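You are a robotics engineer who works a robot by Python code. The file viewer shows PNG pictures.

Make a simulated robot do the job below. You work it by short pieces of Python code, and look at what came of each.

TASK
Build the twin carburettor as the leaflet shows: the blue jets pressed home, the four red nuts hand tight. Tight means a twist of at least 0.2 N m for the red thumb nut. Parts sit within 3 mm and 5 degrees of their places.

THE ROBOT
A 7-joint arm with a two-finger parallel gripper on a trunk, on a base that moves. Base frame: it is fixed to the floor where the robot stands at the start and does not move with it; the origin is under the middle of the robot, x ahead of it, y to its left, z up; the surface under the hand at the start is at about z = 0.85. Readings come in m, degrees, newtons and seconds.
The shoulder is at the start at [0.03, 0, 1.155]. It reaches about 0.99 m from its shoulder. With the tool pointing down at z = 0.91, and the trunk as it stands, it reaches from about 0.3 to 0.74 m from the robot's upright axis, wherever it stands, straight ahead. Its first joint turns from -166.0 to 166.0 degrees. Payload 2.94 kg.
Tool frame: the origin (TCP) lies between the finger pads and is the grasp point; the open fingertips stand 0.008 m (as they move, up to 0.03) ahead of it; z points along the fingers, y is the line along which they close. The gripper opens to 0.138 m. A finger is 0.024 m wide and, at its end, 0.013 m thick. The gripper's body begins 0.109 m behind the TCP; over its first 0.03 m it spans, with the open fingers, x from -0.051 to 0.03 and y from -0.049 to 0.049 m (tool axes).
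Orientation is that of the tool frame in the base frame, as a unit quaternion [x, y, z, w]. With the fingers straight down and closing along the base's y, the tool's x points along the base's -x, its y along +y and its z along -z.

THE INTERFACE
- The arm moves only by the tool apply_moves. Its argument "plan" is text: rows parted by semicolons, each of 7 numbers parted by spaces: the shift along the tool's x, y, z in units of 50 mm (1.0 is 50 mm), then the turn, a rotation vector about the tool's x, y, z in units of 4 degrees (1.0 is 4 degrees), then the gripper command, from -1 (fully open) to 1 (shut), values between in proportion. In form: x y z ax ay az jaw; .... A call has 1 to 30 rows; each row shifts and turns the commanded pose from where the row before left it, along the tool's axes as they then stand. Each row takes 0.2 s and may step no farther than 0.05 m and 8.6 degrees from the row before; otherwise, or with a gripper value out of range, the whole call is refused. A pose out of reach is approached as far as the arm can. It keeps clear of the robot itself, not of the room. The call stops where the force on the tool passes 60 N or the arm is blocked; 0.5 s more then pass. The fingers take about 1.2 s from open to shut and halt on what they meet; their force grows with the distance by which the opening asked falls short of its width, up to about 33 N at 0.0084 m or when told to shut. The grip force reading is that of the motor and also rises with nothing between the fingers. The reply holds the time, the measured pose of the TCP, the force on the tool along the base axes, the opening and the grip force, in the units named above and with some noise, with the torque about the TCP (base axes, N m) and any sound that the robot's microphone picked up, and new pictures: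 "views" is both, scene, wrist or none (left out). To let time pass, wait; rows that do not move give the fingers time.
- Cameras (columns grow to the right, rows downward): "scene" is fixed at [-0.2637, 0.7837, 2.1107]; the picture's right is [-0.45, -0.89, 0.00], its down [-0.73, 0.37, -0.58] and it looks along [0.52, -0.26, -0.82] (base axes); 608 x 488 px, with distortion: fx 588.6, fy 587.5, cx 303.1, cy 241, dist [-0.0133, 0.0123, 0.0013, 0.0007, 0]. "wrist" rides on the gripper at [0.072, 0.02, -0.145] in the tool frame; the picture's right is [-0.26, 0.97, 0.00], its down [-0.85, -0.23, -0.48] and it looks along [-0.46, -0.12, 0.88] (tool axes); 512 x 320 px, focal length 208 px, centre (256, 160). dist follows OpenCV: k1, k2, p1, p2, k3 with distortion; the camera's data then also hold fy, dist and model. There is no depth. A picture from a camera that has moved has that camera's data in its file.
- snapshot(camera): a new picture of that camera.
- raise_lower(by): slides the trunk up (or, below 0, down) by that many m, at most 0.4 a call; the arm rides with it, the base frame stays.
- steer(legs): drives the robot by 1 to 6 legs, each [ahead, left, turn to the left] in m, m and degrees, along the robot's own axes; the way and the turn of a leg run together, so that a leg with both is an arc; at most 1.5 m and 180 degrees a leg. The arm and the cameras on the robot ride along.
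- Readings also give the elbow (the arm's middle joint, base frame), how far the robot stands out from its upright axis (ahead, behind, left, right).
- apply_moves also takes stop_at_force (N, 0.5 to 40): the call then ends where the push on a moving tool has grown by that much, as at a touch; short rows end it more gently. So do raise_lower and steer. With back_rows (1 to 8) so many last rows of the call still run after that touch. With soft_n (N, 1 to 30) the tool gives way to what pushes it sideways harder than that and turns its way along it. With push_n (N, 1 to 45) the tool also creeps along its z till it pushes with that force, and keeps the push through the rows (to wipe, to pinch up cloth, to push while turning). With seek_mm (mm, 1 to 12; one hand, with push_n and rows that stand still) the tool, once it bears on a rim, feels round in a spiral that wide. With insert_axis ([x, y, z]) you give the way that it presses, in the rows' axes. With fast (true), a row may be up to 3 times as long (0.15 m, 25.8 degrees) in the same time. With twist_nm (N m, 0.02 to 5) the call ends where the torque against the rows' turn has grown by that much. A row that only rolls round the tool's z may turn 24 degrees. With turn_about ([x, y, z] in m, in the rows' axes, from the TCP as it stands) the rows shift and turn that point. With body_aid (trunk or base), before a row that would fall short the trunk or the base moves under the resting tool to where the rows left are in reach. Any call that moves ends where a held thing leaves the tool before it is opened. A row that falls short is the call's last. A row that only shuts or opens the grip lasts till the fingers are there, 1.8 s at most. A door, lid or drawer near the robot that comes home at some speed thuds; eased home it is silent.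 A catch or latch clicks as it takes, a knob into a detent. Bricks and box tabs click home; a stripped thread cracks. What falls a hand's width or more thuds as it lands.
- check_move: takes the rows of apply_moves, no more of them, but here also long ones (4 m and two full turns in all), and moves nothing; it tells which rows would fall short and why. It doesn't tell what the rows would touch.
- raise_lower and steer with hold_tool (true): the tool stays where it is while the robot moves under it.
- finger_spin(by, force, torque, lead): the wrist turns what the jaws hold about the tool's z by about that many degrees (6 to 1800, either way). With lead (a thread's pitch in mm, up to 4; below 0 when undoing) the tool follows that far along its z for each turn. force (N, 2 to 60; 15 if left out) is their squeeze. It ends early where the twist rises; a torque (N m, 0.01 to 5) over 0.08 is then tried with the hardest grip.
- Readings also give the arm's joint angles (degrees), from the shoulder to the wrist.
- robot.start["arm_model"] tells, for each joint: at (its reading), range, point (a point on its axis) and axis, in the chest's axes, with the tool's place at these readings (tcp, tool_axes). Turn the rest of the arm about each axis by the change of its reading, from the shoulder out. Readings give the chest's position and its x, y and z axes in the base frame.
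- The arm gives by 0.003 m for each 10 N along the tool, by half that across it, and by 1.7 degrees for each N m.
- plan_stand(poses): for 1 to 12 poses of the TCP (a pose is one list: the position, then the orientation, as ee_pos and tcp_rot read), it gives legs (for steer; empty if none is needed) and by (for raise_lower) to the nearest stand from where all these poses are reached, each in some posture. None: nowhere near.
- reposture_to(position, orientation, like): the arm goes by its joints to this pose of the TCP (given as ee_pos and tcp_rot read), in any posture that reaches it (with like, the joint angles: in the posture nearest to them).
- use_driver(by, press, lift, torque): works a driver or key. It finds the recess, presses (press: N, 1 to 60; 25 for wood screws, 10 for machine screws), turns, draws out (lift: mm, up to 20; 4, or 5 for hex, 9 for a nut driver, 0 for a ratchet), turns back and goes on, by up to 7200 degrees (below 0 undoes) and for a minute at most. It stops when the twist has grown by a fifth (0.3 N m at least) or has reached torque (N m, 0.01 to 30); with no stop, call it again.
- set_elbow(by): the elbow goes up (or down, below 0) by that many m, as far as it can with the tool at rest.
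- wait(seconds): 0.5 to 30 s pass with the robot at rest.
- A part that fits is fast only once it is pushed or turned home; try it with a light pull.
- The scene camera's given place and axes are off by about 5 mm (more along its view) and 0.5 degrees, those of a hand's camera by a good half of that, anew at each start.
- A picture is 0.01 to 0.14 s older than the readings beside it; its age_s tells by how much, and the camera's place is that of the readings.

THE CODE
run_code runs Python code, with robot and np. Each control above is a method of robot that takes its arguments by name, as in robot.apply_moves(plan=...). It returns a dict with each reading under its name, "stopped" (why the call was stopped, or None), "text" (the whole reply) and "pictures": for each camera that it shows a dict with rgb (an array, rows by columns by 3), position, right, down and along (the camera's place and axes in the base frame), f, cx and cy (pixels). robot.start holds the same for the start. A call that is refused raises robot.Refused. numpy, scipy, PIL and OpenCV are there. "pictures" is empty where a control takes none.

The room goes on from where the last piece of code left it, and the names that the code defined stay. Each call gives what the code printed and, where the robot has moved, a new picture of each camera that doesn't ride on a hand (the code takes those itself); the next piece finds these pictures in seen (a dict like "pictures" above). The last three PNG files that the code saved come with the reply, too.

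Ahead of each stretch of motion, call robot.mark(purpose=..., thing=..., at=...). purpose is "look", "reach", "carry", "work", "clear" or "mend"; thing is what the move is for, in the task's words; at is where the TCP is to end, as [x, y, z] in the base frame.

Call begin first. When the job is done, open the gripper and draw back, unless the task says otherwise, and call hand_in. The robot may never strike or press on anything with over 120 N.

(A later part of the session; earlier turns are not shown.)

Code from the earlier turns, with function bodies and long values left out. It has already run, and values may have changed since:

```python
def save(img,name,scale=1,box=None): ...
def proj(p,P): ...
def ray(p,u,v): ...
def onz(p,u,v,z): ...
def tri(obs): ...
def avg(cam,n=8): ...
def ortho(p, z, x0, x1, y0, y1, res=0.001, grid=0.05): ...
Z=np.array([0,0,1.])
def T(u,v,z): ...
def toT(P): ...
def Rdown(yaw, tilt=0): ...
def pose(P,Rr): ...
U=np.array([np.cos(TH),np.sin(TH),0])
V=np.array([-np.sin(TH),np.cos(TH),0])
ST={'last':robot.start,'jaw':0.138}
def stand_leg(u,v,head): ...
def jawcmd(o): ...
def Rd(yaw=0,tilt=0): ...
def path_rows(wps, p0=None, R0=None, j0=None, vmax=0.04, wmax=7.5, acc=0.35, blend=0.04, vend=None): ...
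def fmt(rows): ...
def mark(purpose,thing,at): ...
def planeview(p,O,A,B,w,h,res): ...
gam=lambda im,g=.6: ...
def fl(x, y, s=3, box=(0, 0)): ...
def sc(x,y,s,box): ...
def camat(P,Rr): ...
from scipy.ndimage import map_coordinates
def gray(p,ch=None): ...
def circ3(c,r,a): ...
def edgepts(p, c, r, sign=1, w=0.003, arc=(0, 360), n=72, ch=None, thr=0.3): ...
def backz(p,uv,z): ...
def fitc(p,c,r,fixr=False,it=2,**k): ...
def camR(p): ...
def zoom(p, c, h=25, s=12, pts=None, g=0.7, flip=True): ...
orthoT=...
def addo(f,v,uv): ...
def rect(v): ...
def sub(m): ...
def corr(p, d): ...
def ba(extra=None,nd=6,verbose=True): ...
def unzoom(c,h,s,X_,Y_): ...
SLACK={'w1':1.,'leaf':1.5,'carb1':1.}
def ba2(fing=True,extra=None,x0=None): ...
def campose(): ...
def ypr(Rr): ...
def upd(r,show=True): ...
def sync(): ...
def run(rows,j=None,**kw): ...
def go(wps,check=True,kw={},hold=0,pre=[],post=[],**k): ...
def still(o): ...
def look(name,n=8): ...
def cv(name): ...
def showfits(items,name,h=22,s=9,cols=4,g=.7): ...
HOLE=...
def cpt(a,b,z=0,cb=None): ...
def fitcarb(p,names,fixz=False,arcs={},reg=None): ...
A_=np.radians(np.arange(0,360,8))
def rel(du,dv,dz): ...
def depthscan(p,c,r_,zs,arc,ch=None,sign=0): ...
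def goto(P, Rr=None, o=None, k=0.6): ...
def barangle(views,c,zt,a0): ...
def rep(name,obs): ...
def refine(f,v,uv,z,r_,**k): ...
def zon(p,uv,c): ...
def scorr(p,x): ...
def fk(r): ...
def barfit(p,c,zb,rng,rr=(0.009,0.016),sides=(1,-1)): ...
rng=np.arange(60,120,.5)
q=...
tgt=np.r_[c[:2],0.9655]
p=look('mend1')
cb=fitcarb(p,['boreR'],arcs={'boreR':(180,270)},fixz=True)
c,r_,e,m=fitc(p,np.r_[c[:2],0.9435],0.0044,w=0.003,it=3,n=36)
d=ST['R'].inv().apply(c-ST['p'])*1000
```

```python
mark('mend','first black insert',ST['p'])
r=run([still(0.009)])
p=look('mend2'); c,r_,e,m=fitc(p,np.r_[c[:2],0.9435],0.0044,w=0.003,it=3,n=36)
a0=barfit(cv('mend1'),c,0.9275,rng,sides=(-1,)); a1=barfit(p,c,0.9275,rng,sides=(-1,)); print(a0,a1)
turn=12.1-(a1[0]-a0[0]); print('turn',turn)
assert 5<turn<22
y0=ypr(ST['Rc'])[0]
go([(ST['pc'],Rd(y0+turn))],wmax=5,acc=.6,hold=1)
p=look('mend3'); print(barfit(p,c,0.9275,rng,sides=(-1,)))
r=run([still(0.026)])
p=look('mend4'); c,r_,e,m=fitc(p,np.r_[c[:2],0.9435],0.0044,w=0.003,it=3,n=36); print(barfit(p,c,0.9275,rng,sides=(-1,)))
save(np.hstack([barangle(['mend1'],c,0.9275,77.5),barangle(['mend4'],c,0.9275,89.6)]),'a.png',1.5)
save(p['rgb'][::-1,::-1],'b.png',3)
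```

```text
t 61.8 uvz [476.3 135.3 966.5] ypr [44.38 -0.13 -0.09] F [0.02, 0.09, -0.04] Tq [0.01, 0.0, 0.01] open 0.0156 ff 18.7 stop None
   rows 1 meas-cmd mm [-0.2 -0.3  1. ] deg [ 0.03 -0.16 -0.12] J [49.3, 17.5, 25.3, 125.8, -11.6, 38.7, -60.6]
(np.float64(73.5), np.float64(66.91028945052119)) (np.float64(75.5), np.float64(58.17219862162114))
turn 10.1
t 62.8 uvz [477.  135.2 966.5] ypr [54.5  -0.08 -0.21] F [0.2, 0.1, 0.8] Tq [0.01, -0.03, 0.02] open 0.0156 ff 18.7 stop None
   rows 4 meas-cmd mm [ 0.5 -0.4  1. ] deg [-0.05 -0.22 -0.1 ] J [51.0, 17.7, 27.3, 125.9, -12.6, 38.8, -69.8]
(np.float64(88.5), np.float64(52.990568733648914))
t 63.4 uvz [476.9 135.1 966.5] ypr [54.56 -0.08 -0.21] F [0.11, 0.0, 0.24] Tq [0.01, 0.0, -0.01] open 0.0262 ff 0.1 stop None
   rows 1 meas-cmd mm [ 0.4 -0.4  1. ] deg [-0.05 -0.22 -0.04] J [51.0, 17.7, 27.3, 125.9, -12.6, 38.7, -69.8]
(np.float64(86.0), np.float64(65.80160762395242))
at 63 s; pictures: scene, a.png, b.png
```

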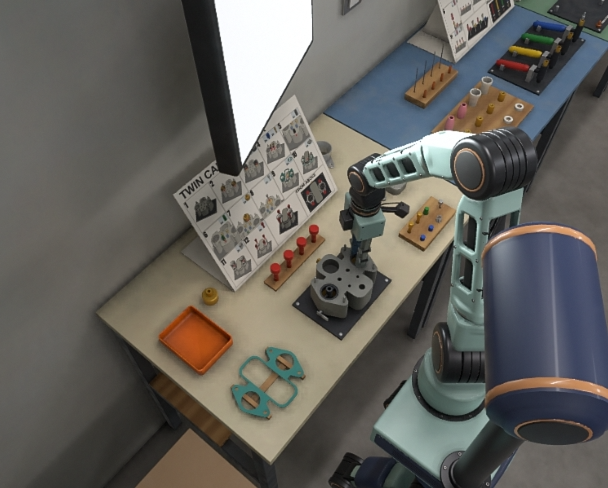

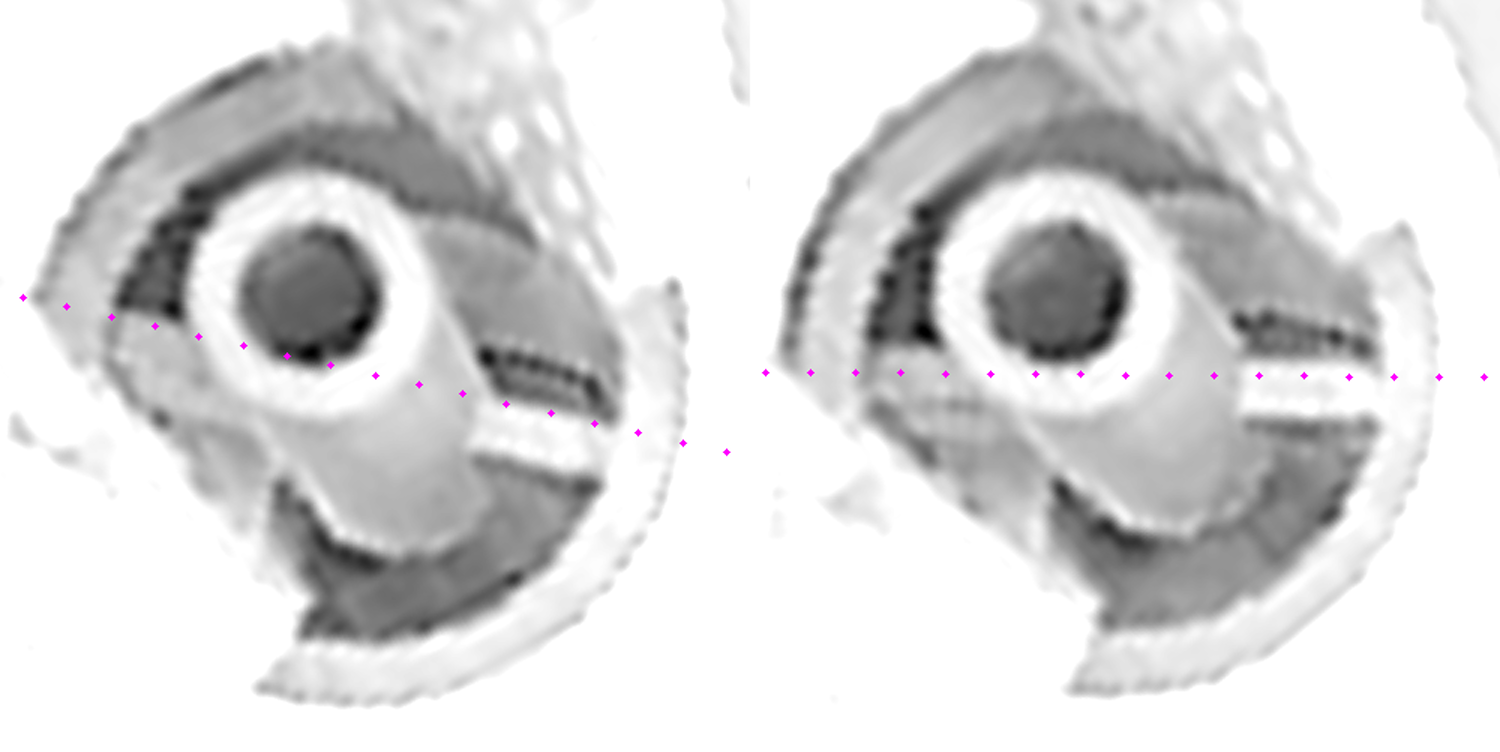

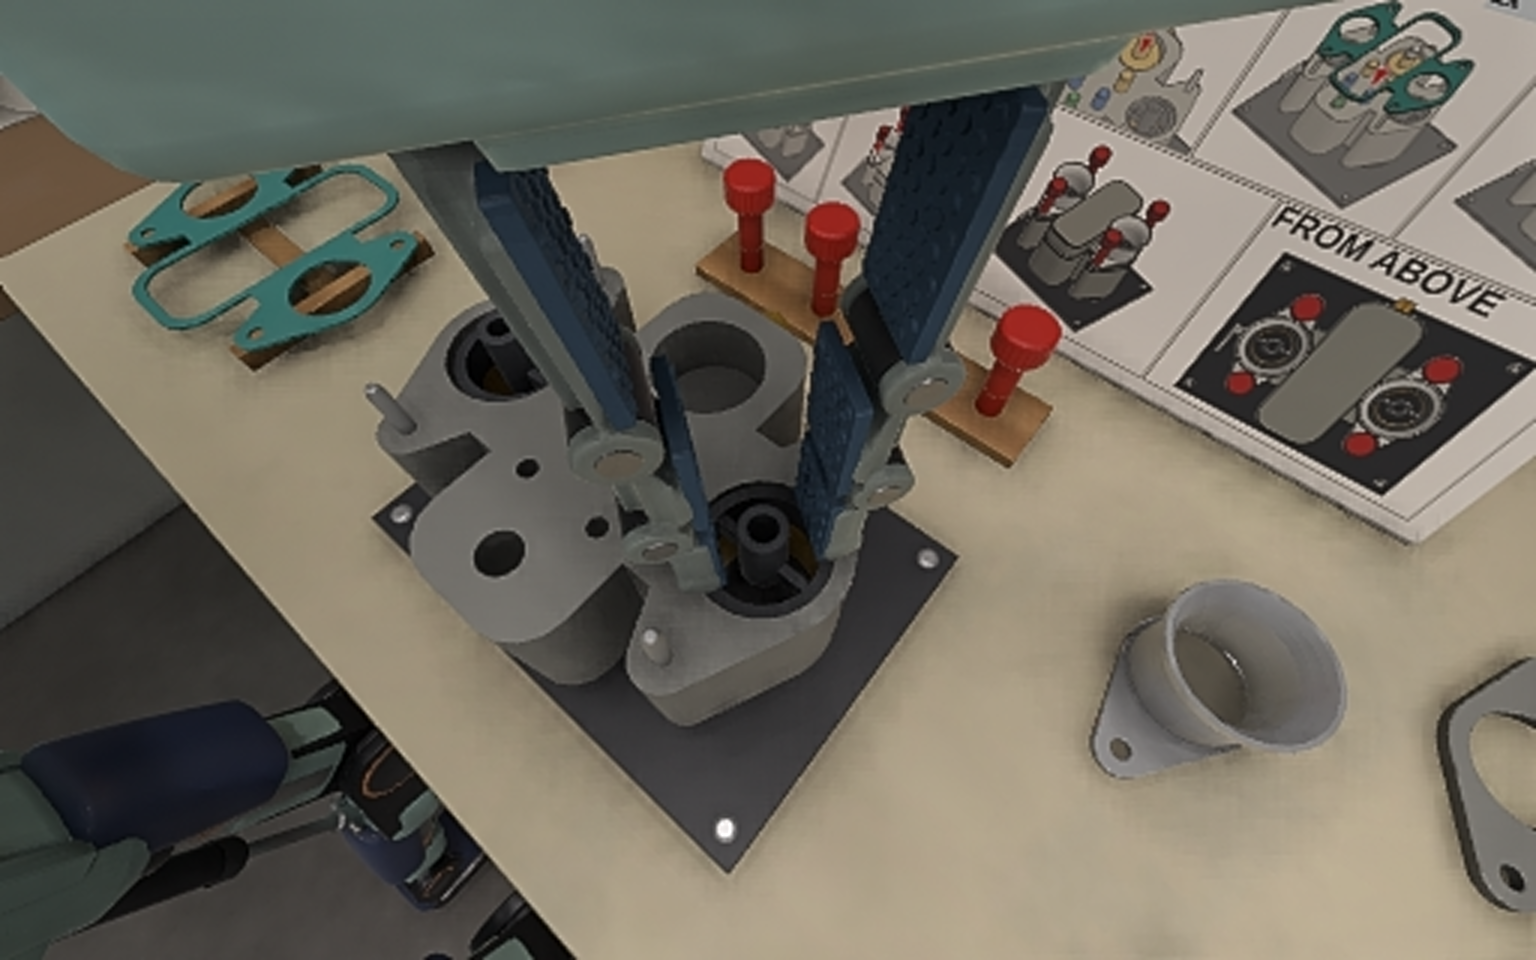

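```python
tgt=T(0.4054,-0.059,0.918)
mark('reach','first blue jet',tgt)
go([(rel(0,0,36),),(T(0.4054,-0.059,0.975),Rd(),0.024),(tgt,)],hold=2,blend=0.025,vend=0.25)
p=look('j1'); save(p['rgb'][::-1,::-1],'b.png',3)
def fitjet(p,c,zt,r_=0.006,ch=(-1,0,1),arc=(-80,80),w=0.003):
    c,r2,e,m=fitc(p,np.r_[c[:2],zt],r_,w=w,ch=ch,sign=-1,arc=arc,it=3,n=30,fixr=True); return c,m
c,m=fitjet(p,tgt,0.8745); c2,m2=fitjet(p,c,0.8615,arc=(100,260)); print((toT(c)*1000).round(1),m,(toT(c2)*1000).round(1),m2)
save(zoom(p,(256,140),35,14,np.vstack([proj(p,circ3(c,.006,A_)),proj(p,circ3(c2,.006,A_))]),g=.6),'a.png')
```

```text
t 66.3 uvz [403.4 -57.9 916.5] ypr [-0.1  -0.12  0.05] F [0.08, -0.23, -0.13] Tq [0.04, -0.01, -0.02] open 0.0248 ff 0.1 stop None
   rows 14 meas-cmd mm [-2.   1.1 -1.5] deg [ 0.05 -0.12 -0.1 ] J [62.4, 30.6, 10.5, 112.9, -8.6, 37.1, -46.7]
[404.5 -57.9 874.5] 0.04228144103480755 [404.5 -57.9 861.5] 0.05254289367485855
at 66 s; pictures: scene, b.png, a.png
```

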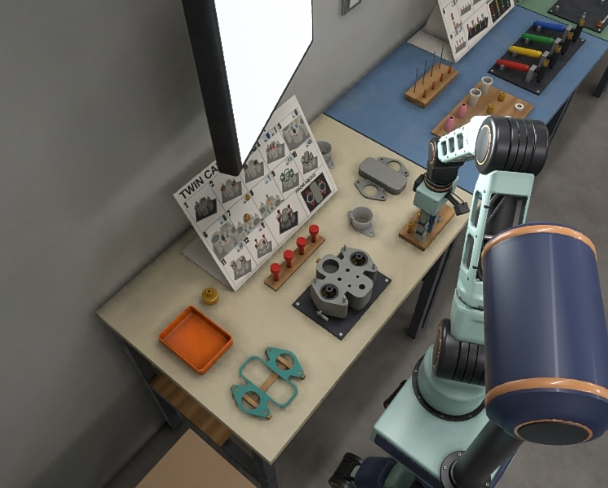

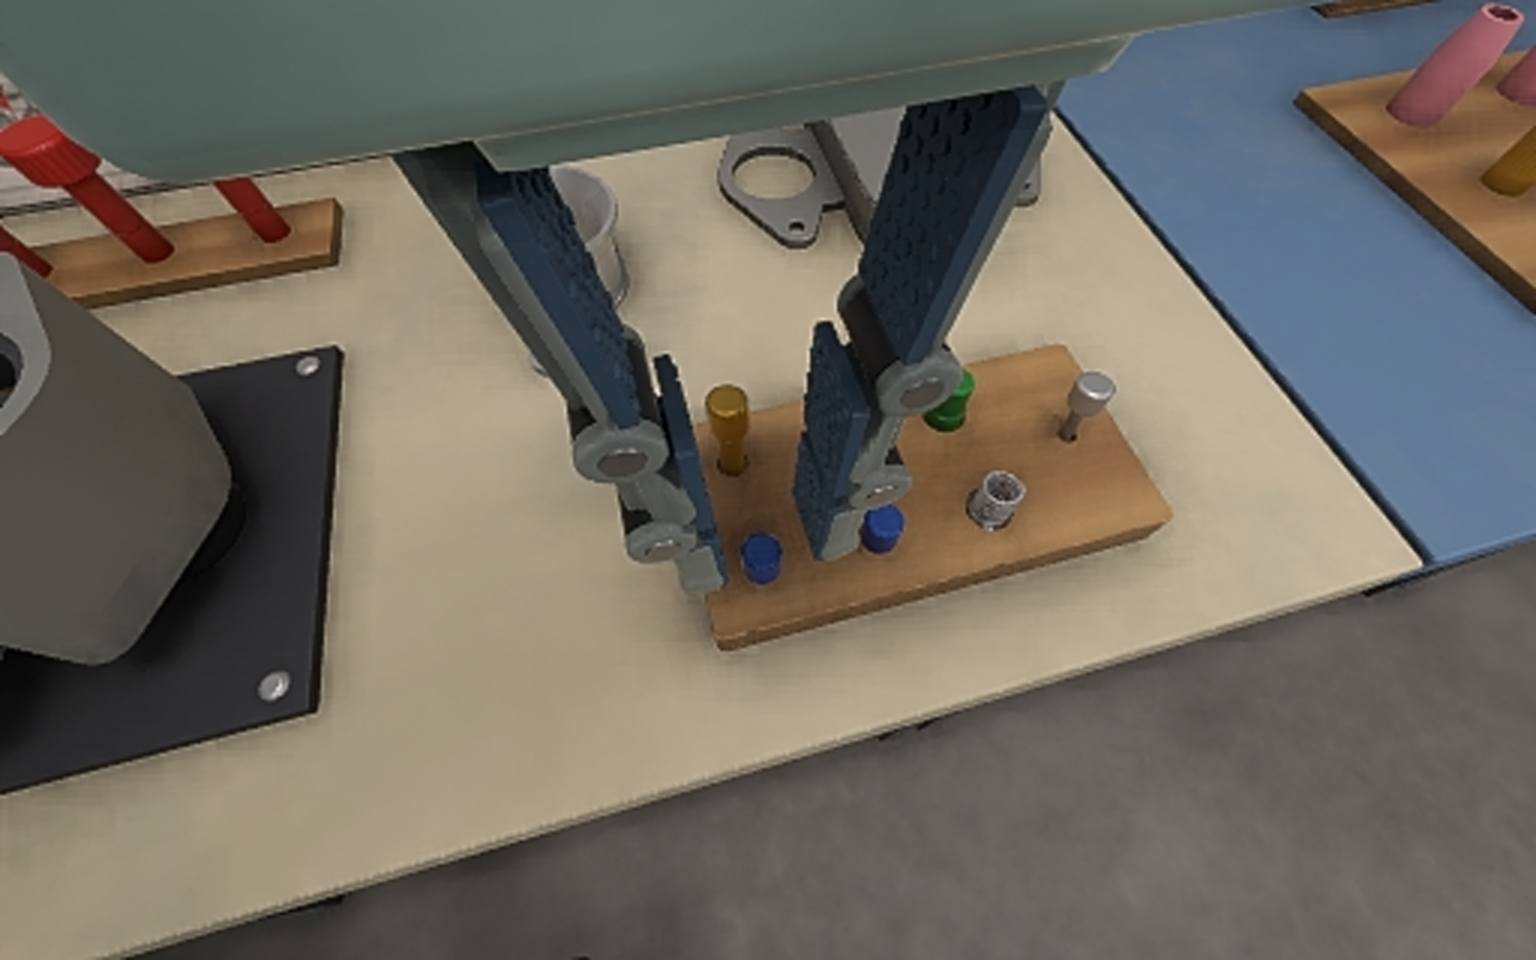

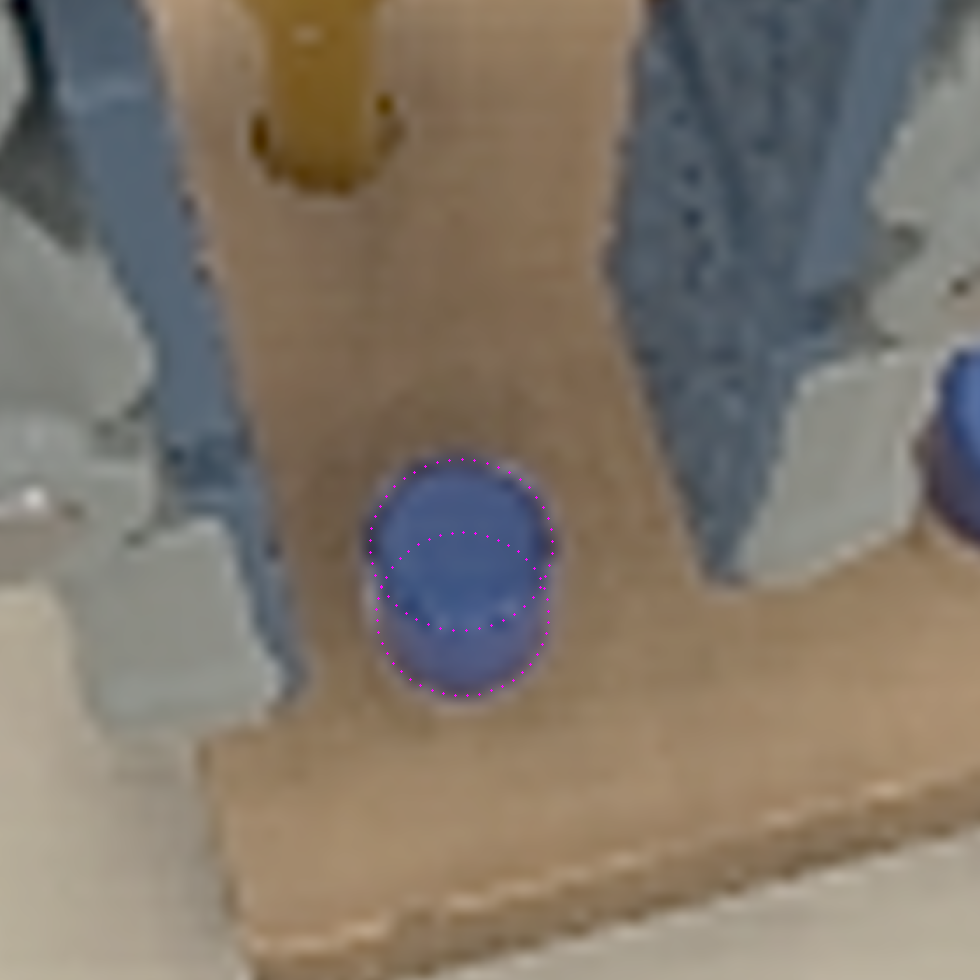

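```python
def intool(c): return ST['R'].inv().apply(c-ST['p'])*1000
tgt=np.r_[c[:2],0.896]
mark('reach','first blue jet',tgt)
go([goto(tgt,Rd(),0.022,k=0.7)],vmax=0.012,hold=2)
p=look('j1b'); c,m=fitjet(p,c,0.8745); c2,m2=fitjet(p,c,0.8615,arc=(100,260)); d=intool(c2); print(intool(c).round(1),m,d.round(1),m2)
if abs(d[0])<2.5 and abs(d[1])<1.5 and m2<0.25: r=run([still(0.002)])
p=look('j1c'); save(np.hstack([zoom(cv('j1b'),(256,140),25,14,g=.6),zoom(p,(256,140),25,14,g=.6)]),'a.png')
```

```text
t 67.6 uvz [405.9 -58.9 896.3] ypr [-0.16 -0.16 -0.08] F [-0.09, 0.15, 0.21] Tq [0.01, -0.02, 0.01] open 0.0221 ff 0.2 stop None
   rows 6 meas-cmd mm [ 0.  -0.3 -0.7] deg [-0.08 -0.16 -0.16] J [61.7, 33.2, 9.7, 113.1, -9.2, 34.3, -46.1]
[-1.  -0.1 21.8] 0.08784569982769018 [-1.  -0.1 34.8] 0.054652672631123195
t 68.4 uvz [405.8 -59.  896.2] ypr [-0.15 -0.16 -0.09] F [-0.18, -0.22, -0.16] Tq [-0.01, 0.01, 0.0] open 0.0128 ff 32.8 stop None
   rows 1 meas-cmd mm [-0.  -0.4 -0.8] deg [-0.09 -0.16 -0.15] J [61.7, 33.2, 9.7, 113.1, -9.2, 34.3, -46.1]
at 68 s; pictures: scene, a.png
```

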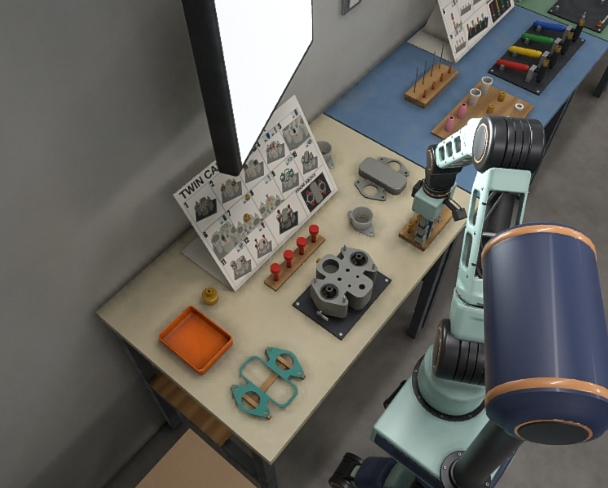

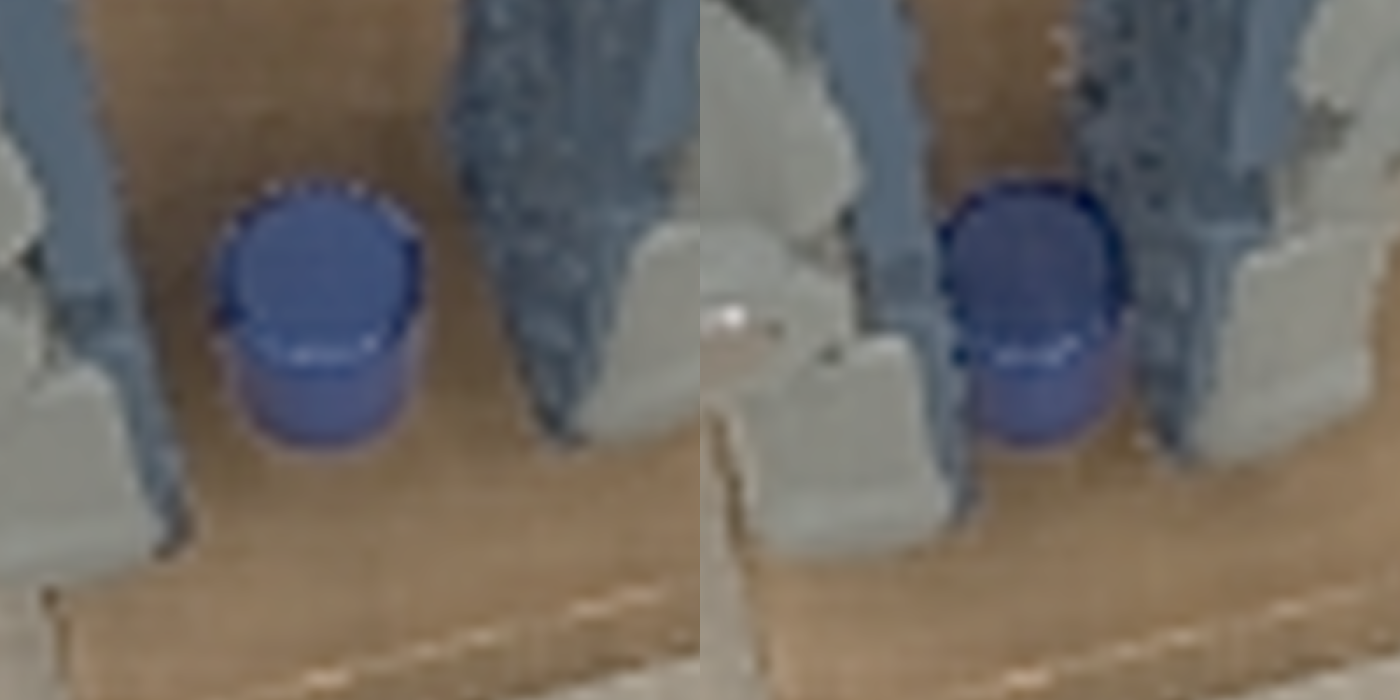

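```python
tgt=cpt(-.027,.016,0.053)-T(0.001,0,0)
mark('carry','first blue jet',tgt)
go([(rel(0,0,60),),(T(0.425,0.05,1.02),),(tgt+0.035*Z,),(tgt,)],hold=3,blend=0.022,vend=0.25)
p=look('j1d'); save(p['rgb'][::-1,::-1],'b.png',3)
cb=fitcarb(p,['pump','boreL','boreR'],arcs={'boreL':(90,200),'boreR':(150,260)},fixz=True)
h=cpt(-.027,.016,cb=cb); print('hole in tool',intool(h).round(1))
save(zoom(p,(256,135),25,20,proj(p,circ3(h,.00347,A_[::3])),g=.6),'a.png')
```

```text
t 71.5 uvz [447.2 208.2 984.2] ypr [-0.14 -0.03 -0.04] F [0.14, -0.11, -0.39] Tq [0.02, 0.0, 0.01] open 0.0128 ff 33.0 stop None
   rows 15 meas-cmd mm [-1.7  0.9 -0.1] deg [-0.04 -0.03 -0.14] J [39.1, 7.4, 23.0, 134.5, -4.6, 38.7, -12.9]
carb [475.88 191.87 931.3 ] yaw -0.43 res 0.11
hole in tool [-1.8 -0.1 52.9]
at 72 s; pictures: scene, b.png, a.png
```

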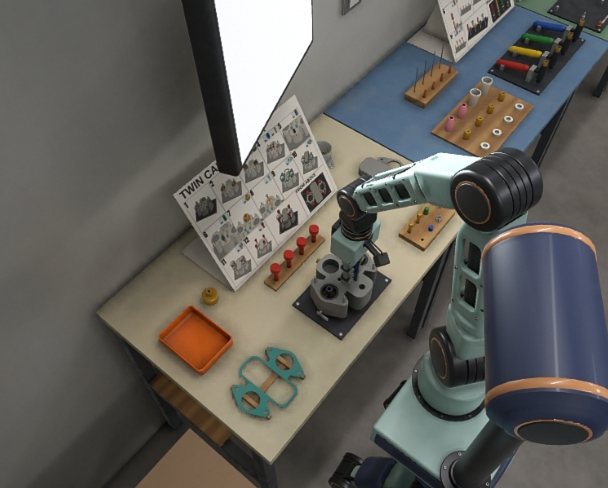

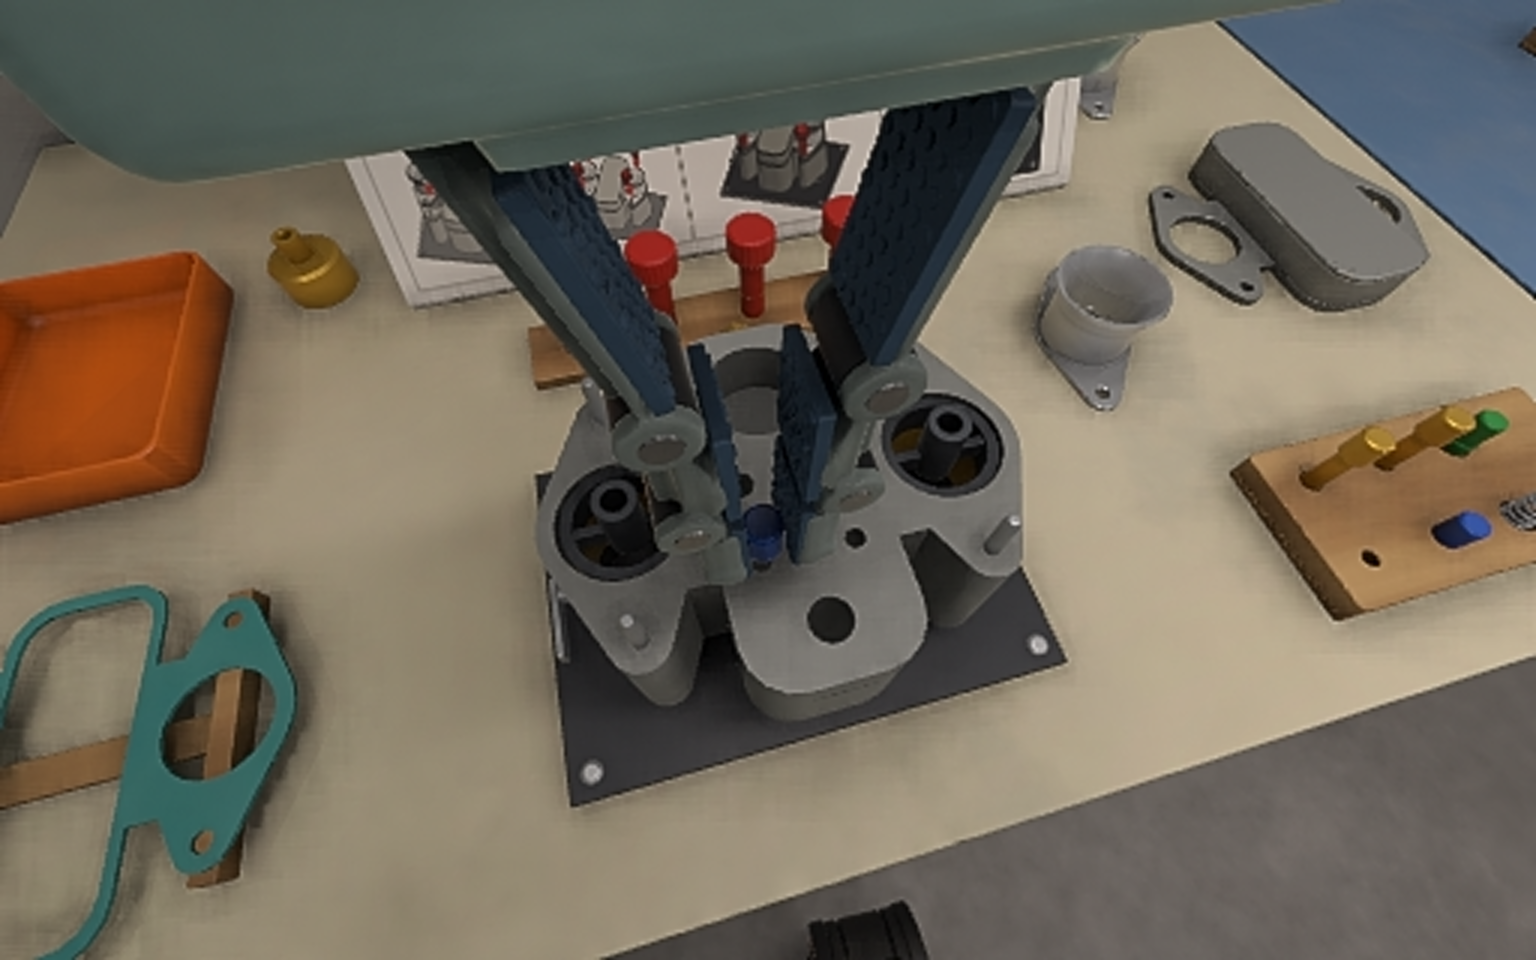

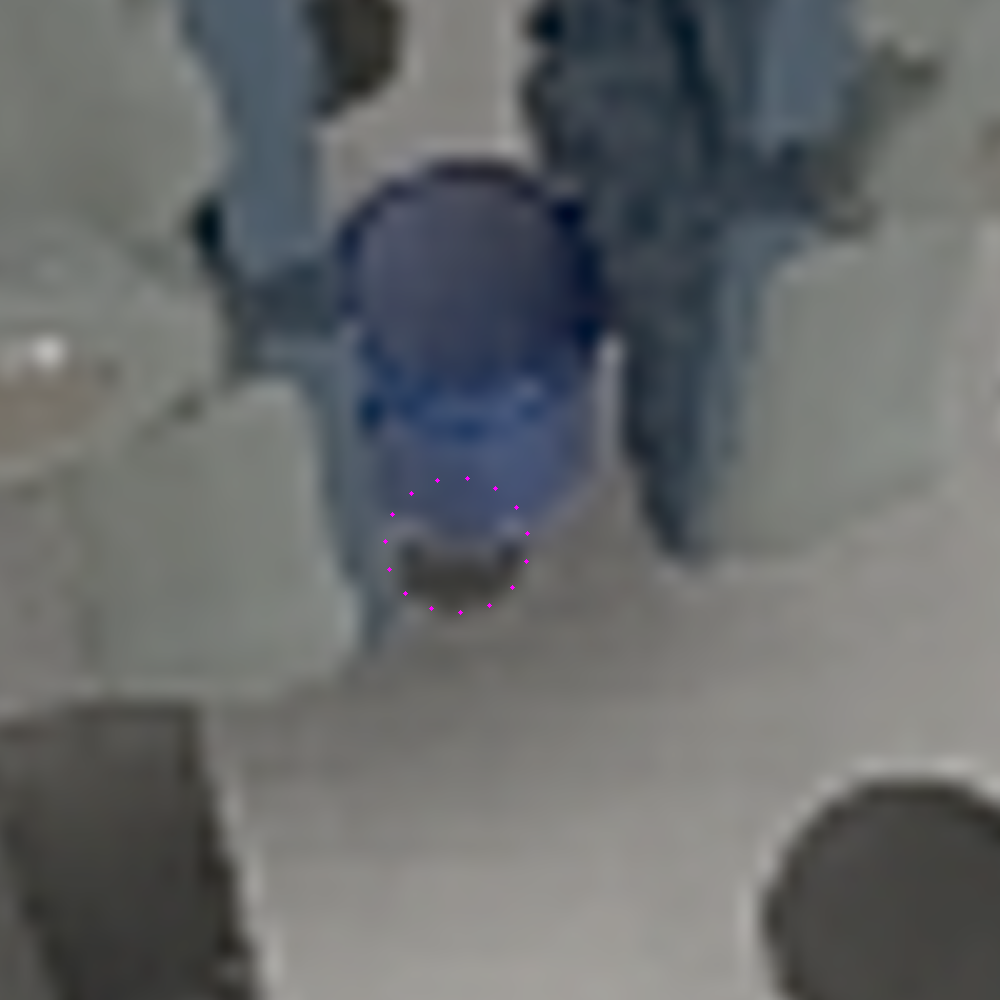

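```python
cb=fitcarb(p,['pump','jetR','jetL','boreL','boreR'],arcs={'boreL':(90,200),'boreR':(150,260),'jetL':(130,230)},fixz=True)
cb2=fitcarb(p,['pump','jetR','jetL','boreL','boreR'],arcs={'boreL':(90,200),'boreR':(150,260),'jetL':(130,230)})
for k in ('pump','jetR'):
    c,r_,e,m=fitc(p,cpt(*HOLE[k][:2],cb=cb),HOLE[k][2],w=0.002); print(k,(toT(c-cpt(*HOLE[k][:2],cb=cb))*1000).round(2),r_)
h=cpt(-.027,.016,cb=cb); print('hole in tool',intool(h).round(2))
def tpt(x,y,z): return ST['p']+ST['R'].apply(np.array([x,y,z])/1000)
ct_,m=fitjet(p,tpt(-1,-.5,21.8),tpt(-1,-.5,21.8)[2],arc=(-60,60),w=0.002,ch=(-1,-1,-1)); cb_,m2=fitjet(p,tpt(-1,-.5,34.8),tpt(-1,-.5,34.8)[2],arc=(170,290),w=0.002); print(intool(ct_).round(2),m,intool(cb_).round(2),m2)
q=cv('j1c'); P0,R0=q['tcp'],q['Rt']
a,m=fitjet(q,P0,0.8745,arc=(-45,45),w=0.002); b,m2=fitjet(q,P0,0.8615,arc=(140,280),w=0.002); print('at grip',(R0.inv().apply(a-P0)*1000).round(2),m,(R0.inv().apply(b-P0)*1000).round(2),m2)
save(zoom(p,(256,138),16,30,np.vstack([proj(p,circ3(h,.00347,A_[::3])),proj(p,circ3(ct_,.006,A_[::2])),proj(p,circ3(cb_,.006,A_[::2]))]),g=.6),'a.png')
```

```text
carb [475.89 191.86 931.3 ] yaw -0.44 res 0.103
carb [475.99 191.81 930.92] yaw -0.44 res 0.097
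pump [0.08 0.05 0.  ] 0.007310133411167594
jetR [-0.04 -0.05  0.  ] 0.0034364930988013942
hole in tool [-1.77 -0.06 52.86]
[-1.1  -0.47 21.8 ] 0.06967160946008688 [-0.64  0.38 34.8 ] 0.2501841798873122
at grip [-1.21 -0.62 21.74] 0.13446569408480424 [-0.87 -0.42 34.74] 0.09073491969181129
at 72 s; pictures: a.png
```

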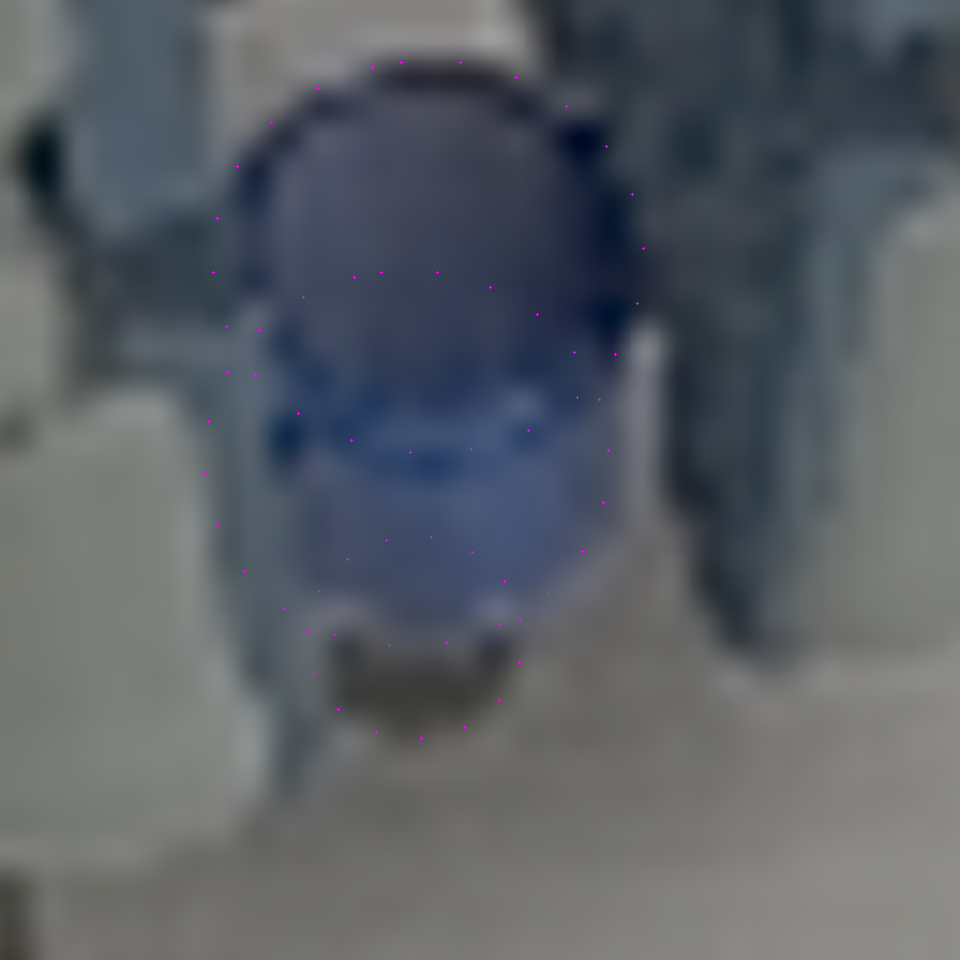

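```python
mark('carry','first blue jet',ST['p']+T(0.8,.4,-18)/1000)
r=go([(rel(0.8,0.4,-2),),(rel(0.8,0.4,-19),)],blend=0.001,vmax=0.003,acc=0.6,kw=dict(stop_at_force=5))
p=look('j1e'); save(zoom(p,(256,138),25,20,g=.6),'a.png')
cb=fitcarb(p,['pump','jetR','boreL','boreR'],arcs={'boreL':(90,200),'boreR':(150,260)},fixz=True); print('hole in tool',intool(cpt(-.027,.016,cb=cb)).round(2))
```

```text
t 73.6 uvz [447.5 207.2 965.9] ypr [-0.07 -0.03 -0.13] F [1.3, 1.9, 2.2] Tq [0.07, -0.05, -0.01] open 0.0128 ff 32.6 stop None
   rows 8 meas-cmd mm [-2.2 -0.4  0.6] deg [-0.13 -0.03 -0.07] J [38.2, 10.3, 22.4, 135.4, -6.7, 35.1, -10.9]
carb [475.37 190.62 931.3 ] yaw -0.36 res 0.101
hole in tool [-0.92 -0.36 34.58]
at 74 s; pictures: scene, a.png
```

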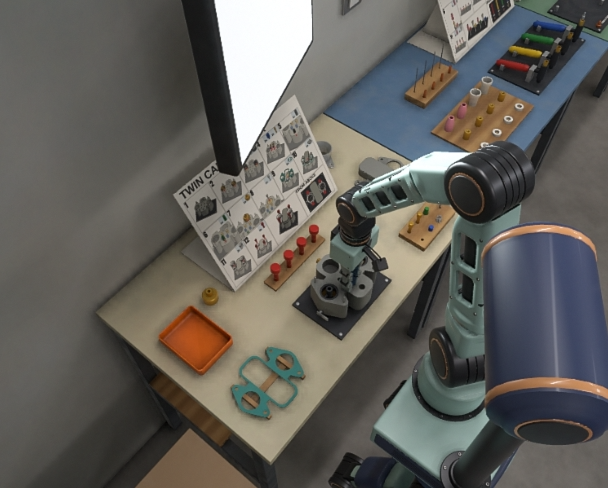

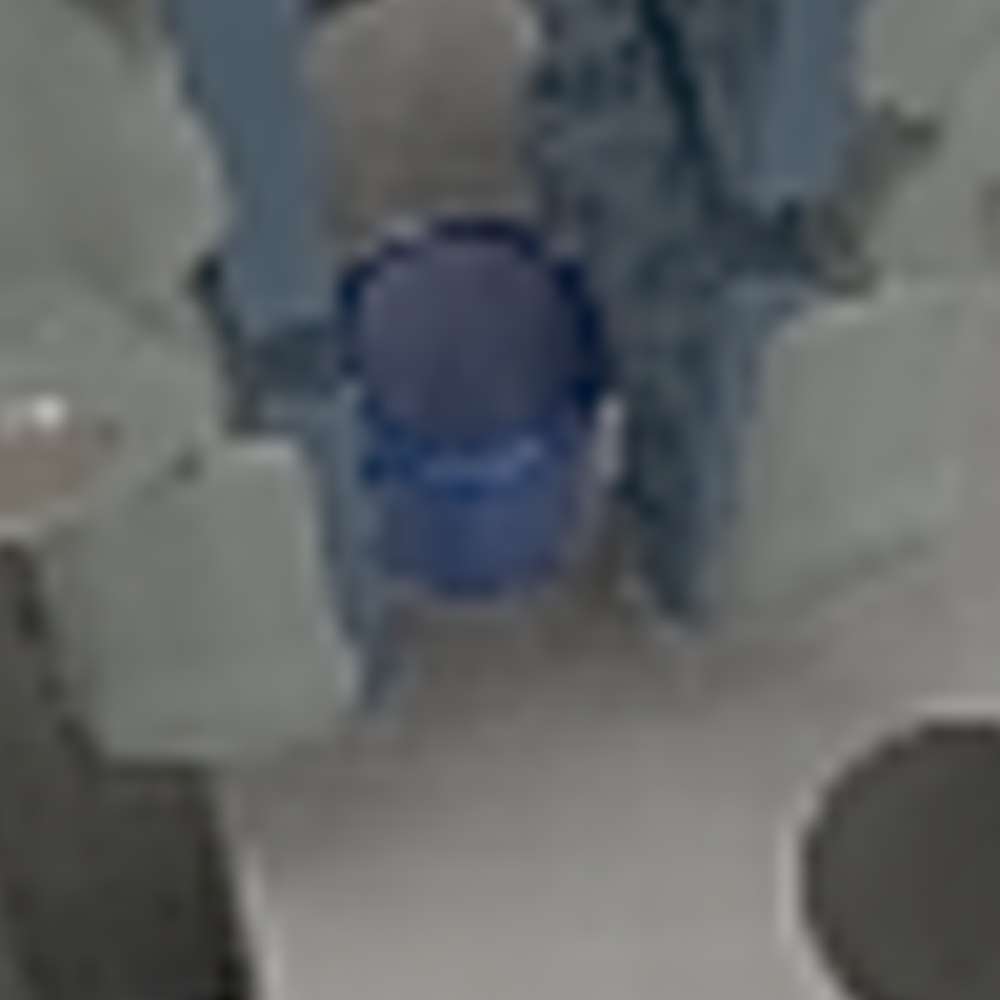

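```python
mark('work','first blue jet',ST['p']-0.002*Z)
r=run([still(0.002)]*6,push_n=25); print(r['text'])
p=look('j1f'); save(zoom(p,(256,138),25,20,g=.6),'a.png')
cb=fitcarb(p,['pump','jetR','boreL','boreR'],arcs={'boreL':(90,200),'boreR':(150,260)}); print('hole in tool',intool(cpt(-.027,.016,cb=cb)).round(2))
```

```text
t 74.9 uvz [448.5 208.  963.5] ypr [-0.11 -0.29 -0.14] F [0.24, 0.92, 19.0] Tq [0.02, 0.07, -0.01] open 0.0128 ff 32.7 stop None
   > heard: snap
   rows 6 meas-cmd mm [-1.2  0.3 -1.8] deg [-0.14 -0.29 -0.11] J [37.9, 10.8, 22.2, 135.5, -7.3, 34.4, -10.3]
time_s: 74.9
ee_pos: [0.3218, 0.3745, 0.9634]
tcp_rot: [-0.212, 0.977, 0.0, 0.002]
force: [-0.2, 0.6, 22.8]
mean force: [0.24, 0.92, 19.0]
torque: [0.02, 0.07, -0.01]
opening: 0.0128
finger_force: 32.7
joint angles: [37.9, 10.8, 22.2, 135.5, -7.3, 34.4, -10.3]
elbow: [0.0992, 0.3245, 1.5001]
joints allow a turn about the tool's z of: [250.0, -220.0]
trunk travel left (down, up): [-0.375, 0.079]
robot x, y, heading: [-0.0278, 0.3275, 24.1]
stands out: [0.39, 0.283, 0.29, 0.283]
chest position: [-0.0277, 0.3231, 1.1554]
chest axes: [[0.9119, 0.4105, 0.0012], [-0.4105, 0.9119, -0.0004], [-0.0013, -0.0001, 1.0]]
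heard: snap
carb [475.85 191.43 931.87] yaw -0.42 res 0.091
hole in tool [-0.26 -0.28 31.66]
at 75 s; pictures: scene, a.png
```

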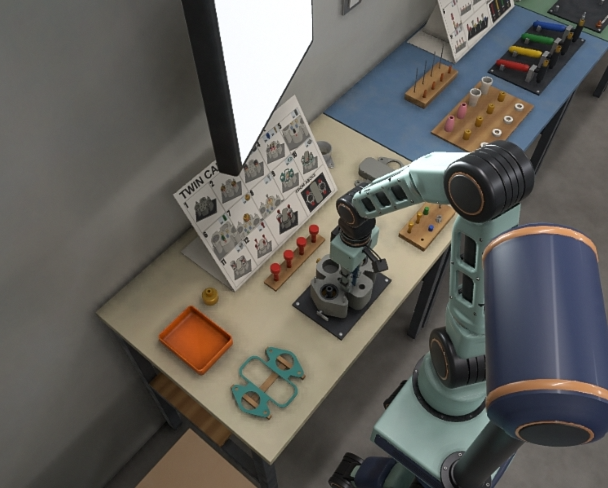

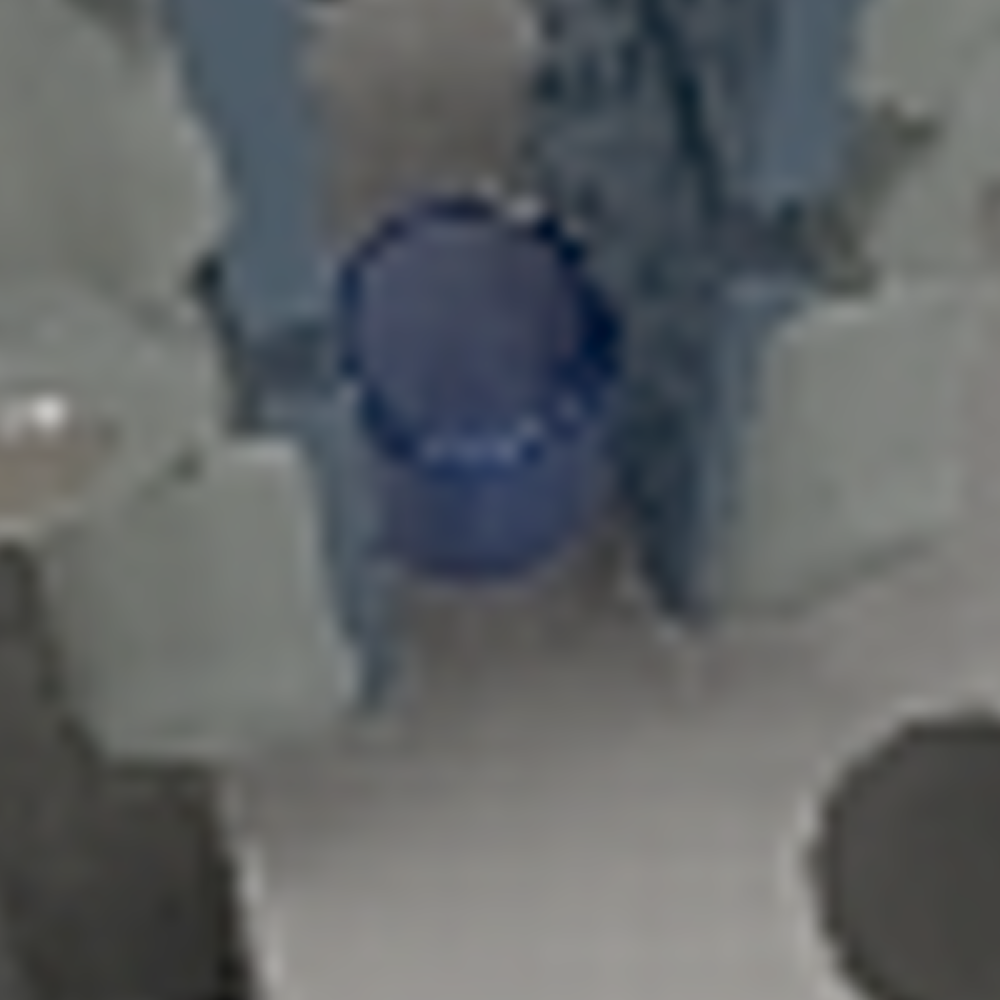

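```python
def dz(mm,o): return np.r_[0,0,-mm/50,0,0,0,jawcmd(o)]
mark('work','first blue jet',ST['p']+0.001*Z)
r=run([dz(3.5,0.002),dz(3,0.002),dz(1,0.002),still(0.002),still(0.002)]); print(r['force'])
```

```text
t 76.0 uvz [448.6 207.9 963.6] ypr [-0.12 -0.21 -0.06] F [2.37, 1.2, 2.04] Tq [0.06, -0.07, 0.03] open 0.0128 ff 32.6 stop None
   rows 5 meas-cmd mm [ 0.1 -0.1 -7.4] deg [ 0.08  0.08 -0.02] J [37.9, 10.6, 22.1, 135.6, -7.0, 34.5, -10.6]
[2.5, 1.8, 1.5]
at 76 s; pictures: scene
```

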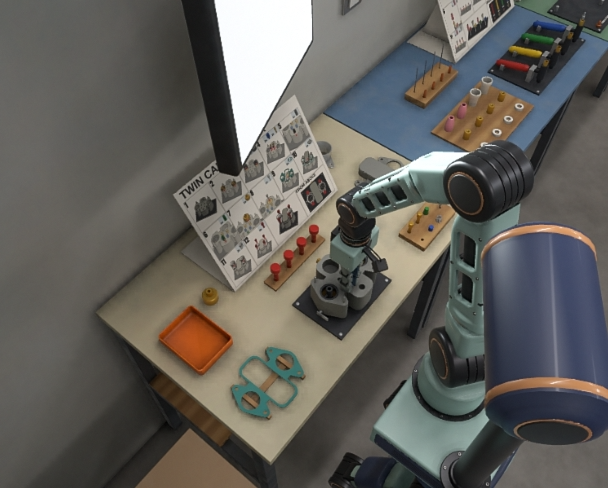

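```python
ST['pc']=ST['p']-0.0006*Z
r=run([dz(1.2,0.002),dz(1.0,0.002),still(0.002),still(0.002)]); print(r['force'])
```

```text
t 76.9 uvz [448.4 207.2 962.3] ypr [-0.02 -0.23 -0.1 ] F [3.11, 0.96, -3.55] Tq [0.03, -0.1, -0.01] open 0.0128 ff 32.3 stop None
   rows 4 meas-cmd mm [-0.1 -0.7 -2.9] deg [0.04 0.06 0.08] J [37.9, 10.6, 22.1, 135.6, -6.9, 34.5, -10.7]
[3.2, 0.7, -3.4]
at 77 s; pictures: scene
```

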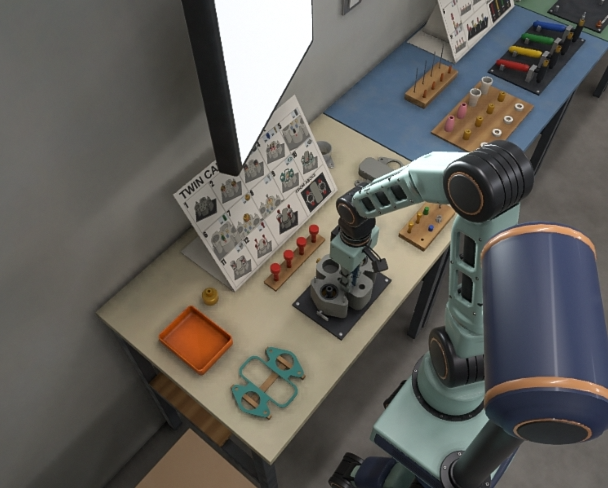

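```python
mark('clear','first blue jet',ST['p']+0.035*Z)
r=run([still(0.022)])
ST['pc']=0.5*(ST['pc']+ST['p'])
p=look('j1g'); save(zoom(p,(256,138),30,16,g=.6),'c.png')
tgt=T(0.4052,-0.0982,0.916)
mark('reach','second blue jet',tgt)
go([(rel(0,0,45),),(T(0.42,0.05,1.0),Rd()),(tgt+0.04*Z,Rd(),0.024),(tgt,)],hold=2,blend=0.022,vend=0.25)
p=look('j2')
c,m=fitjet(p,tgt,0.8745); c2,m2=fitjet(p,c,0.8615,arc=(100,260)); print((toT(c)*1000).round(1),m,(toT(c2)*1000).round(1),m2)
save(zoom(p,(256,140),35,14,np.vstack([proj(p,circ3(c,.006,A_)),proj(p,circ3(c2,.006,A_))]),g=.6),'a.png')
```

```text
t 77.9 uvz [449.9 208.2 964. ] ypr [-0.18 -0.11  0.08] F [0.49, -0.07, 1.48] Tq [0.04, 0.04, 0.0] open 0.022 ff 0.1 stop None
   rows 1 meas-cmd mm [ 1.4  0.3 -1.2] deg [ 0.22  0.18 -0.08] J [37.9, 10.6, 22.2, 135.5, -6.9, 34.7, -10.7]
t 81.1 uvz [403.7 -99.2 914.4] ypr [-0.07  0.16  0.03] F [-0.14, -0.15, -0.54] Tq [-0.02, 0.01, -0.02] open 0.0238 ff 0.0 stop None
   rows 15 meas-cmd mm [-1.5 -1.  -1.6] deg [ 0.03  0.16 -0.07] J [62.6, 34.5, 7.9, 105.8, -7.1, 40.3, -51.0]
[404.9 -99.2 874.5] 0.0871456177610583 [404.8 -99.1 861.5] 0.054629313685089664
at 81 s; pictures: scene, c.png, a.png
```

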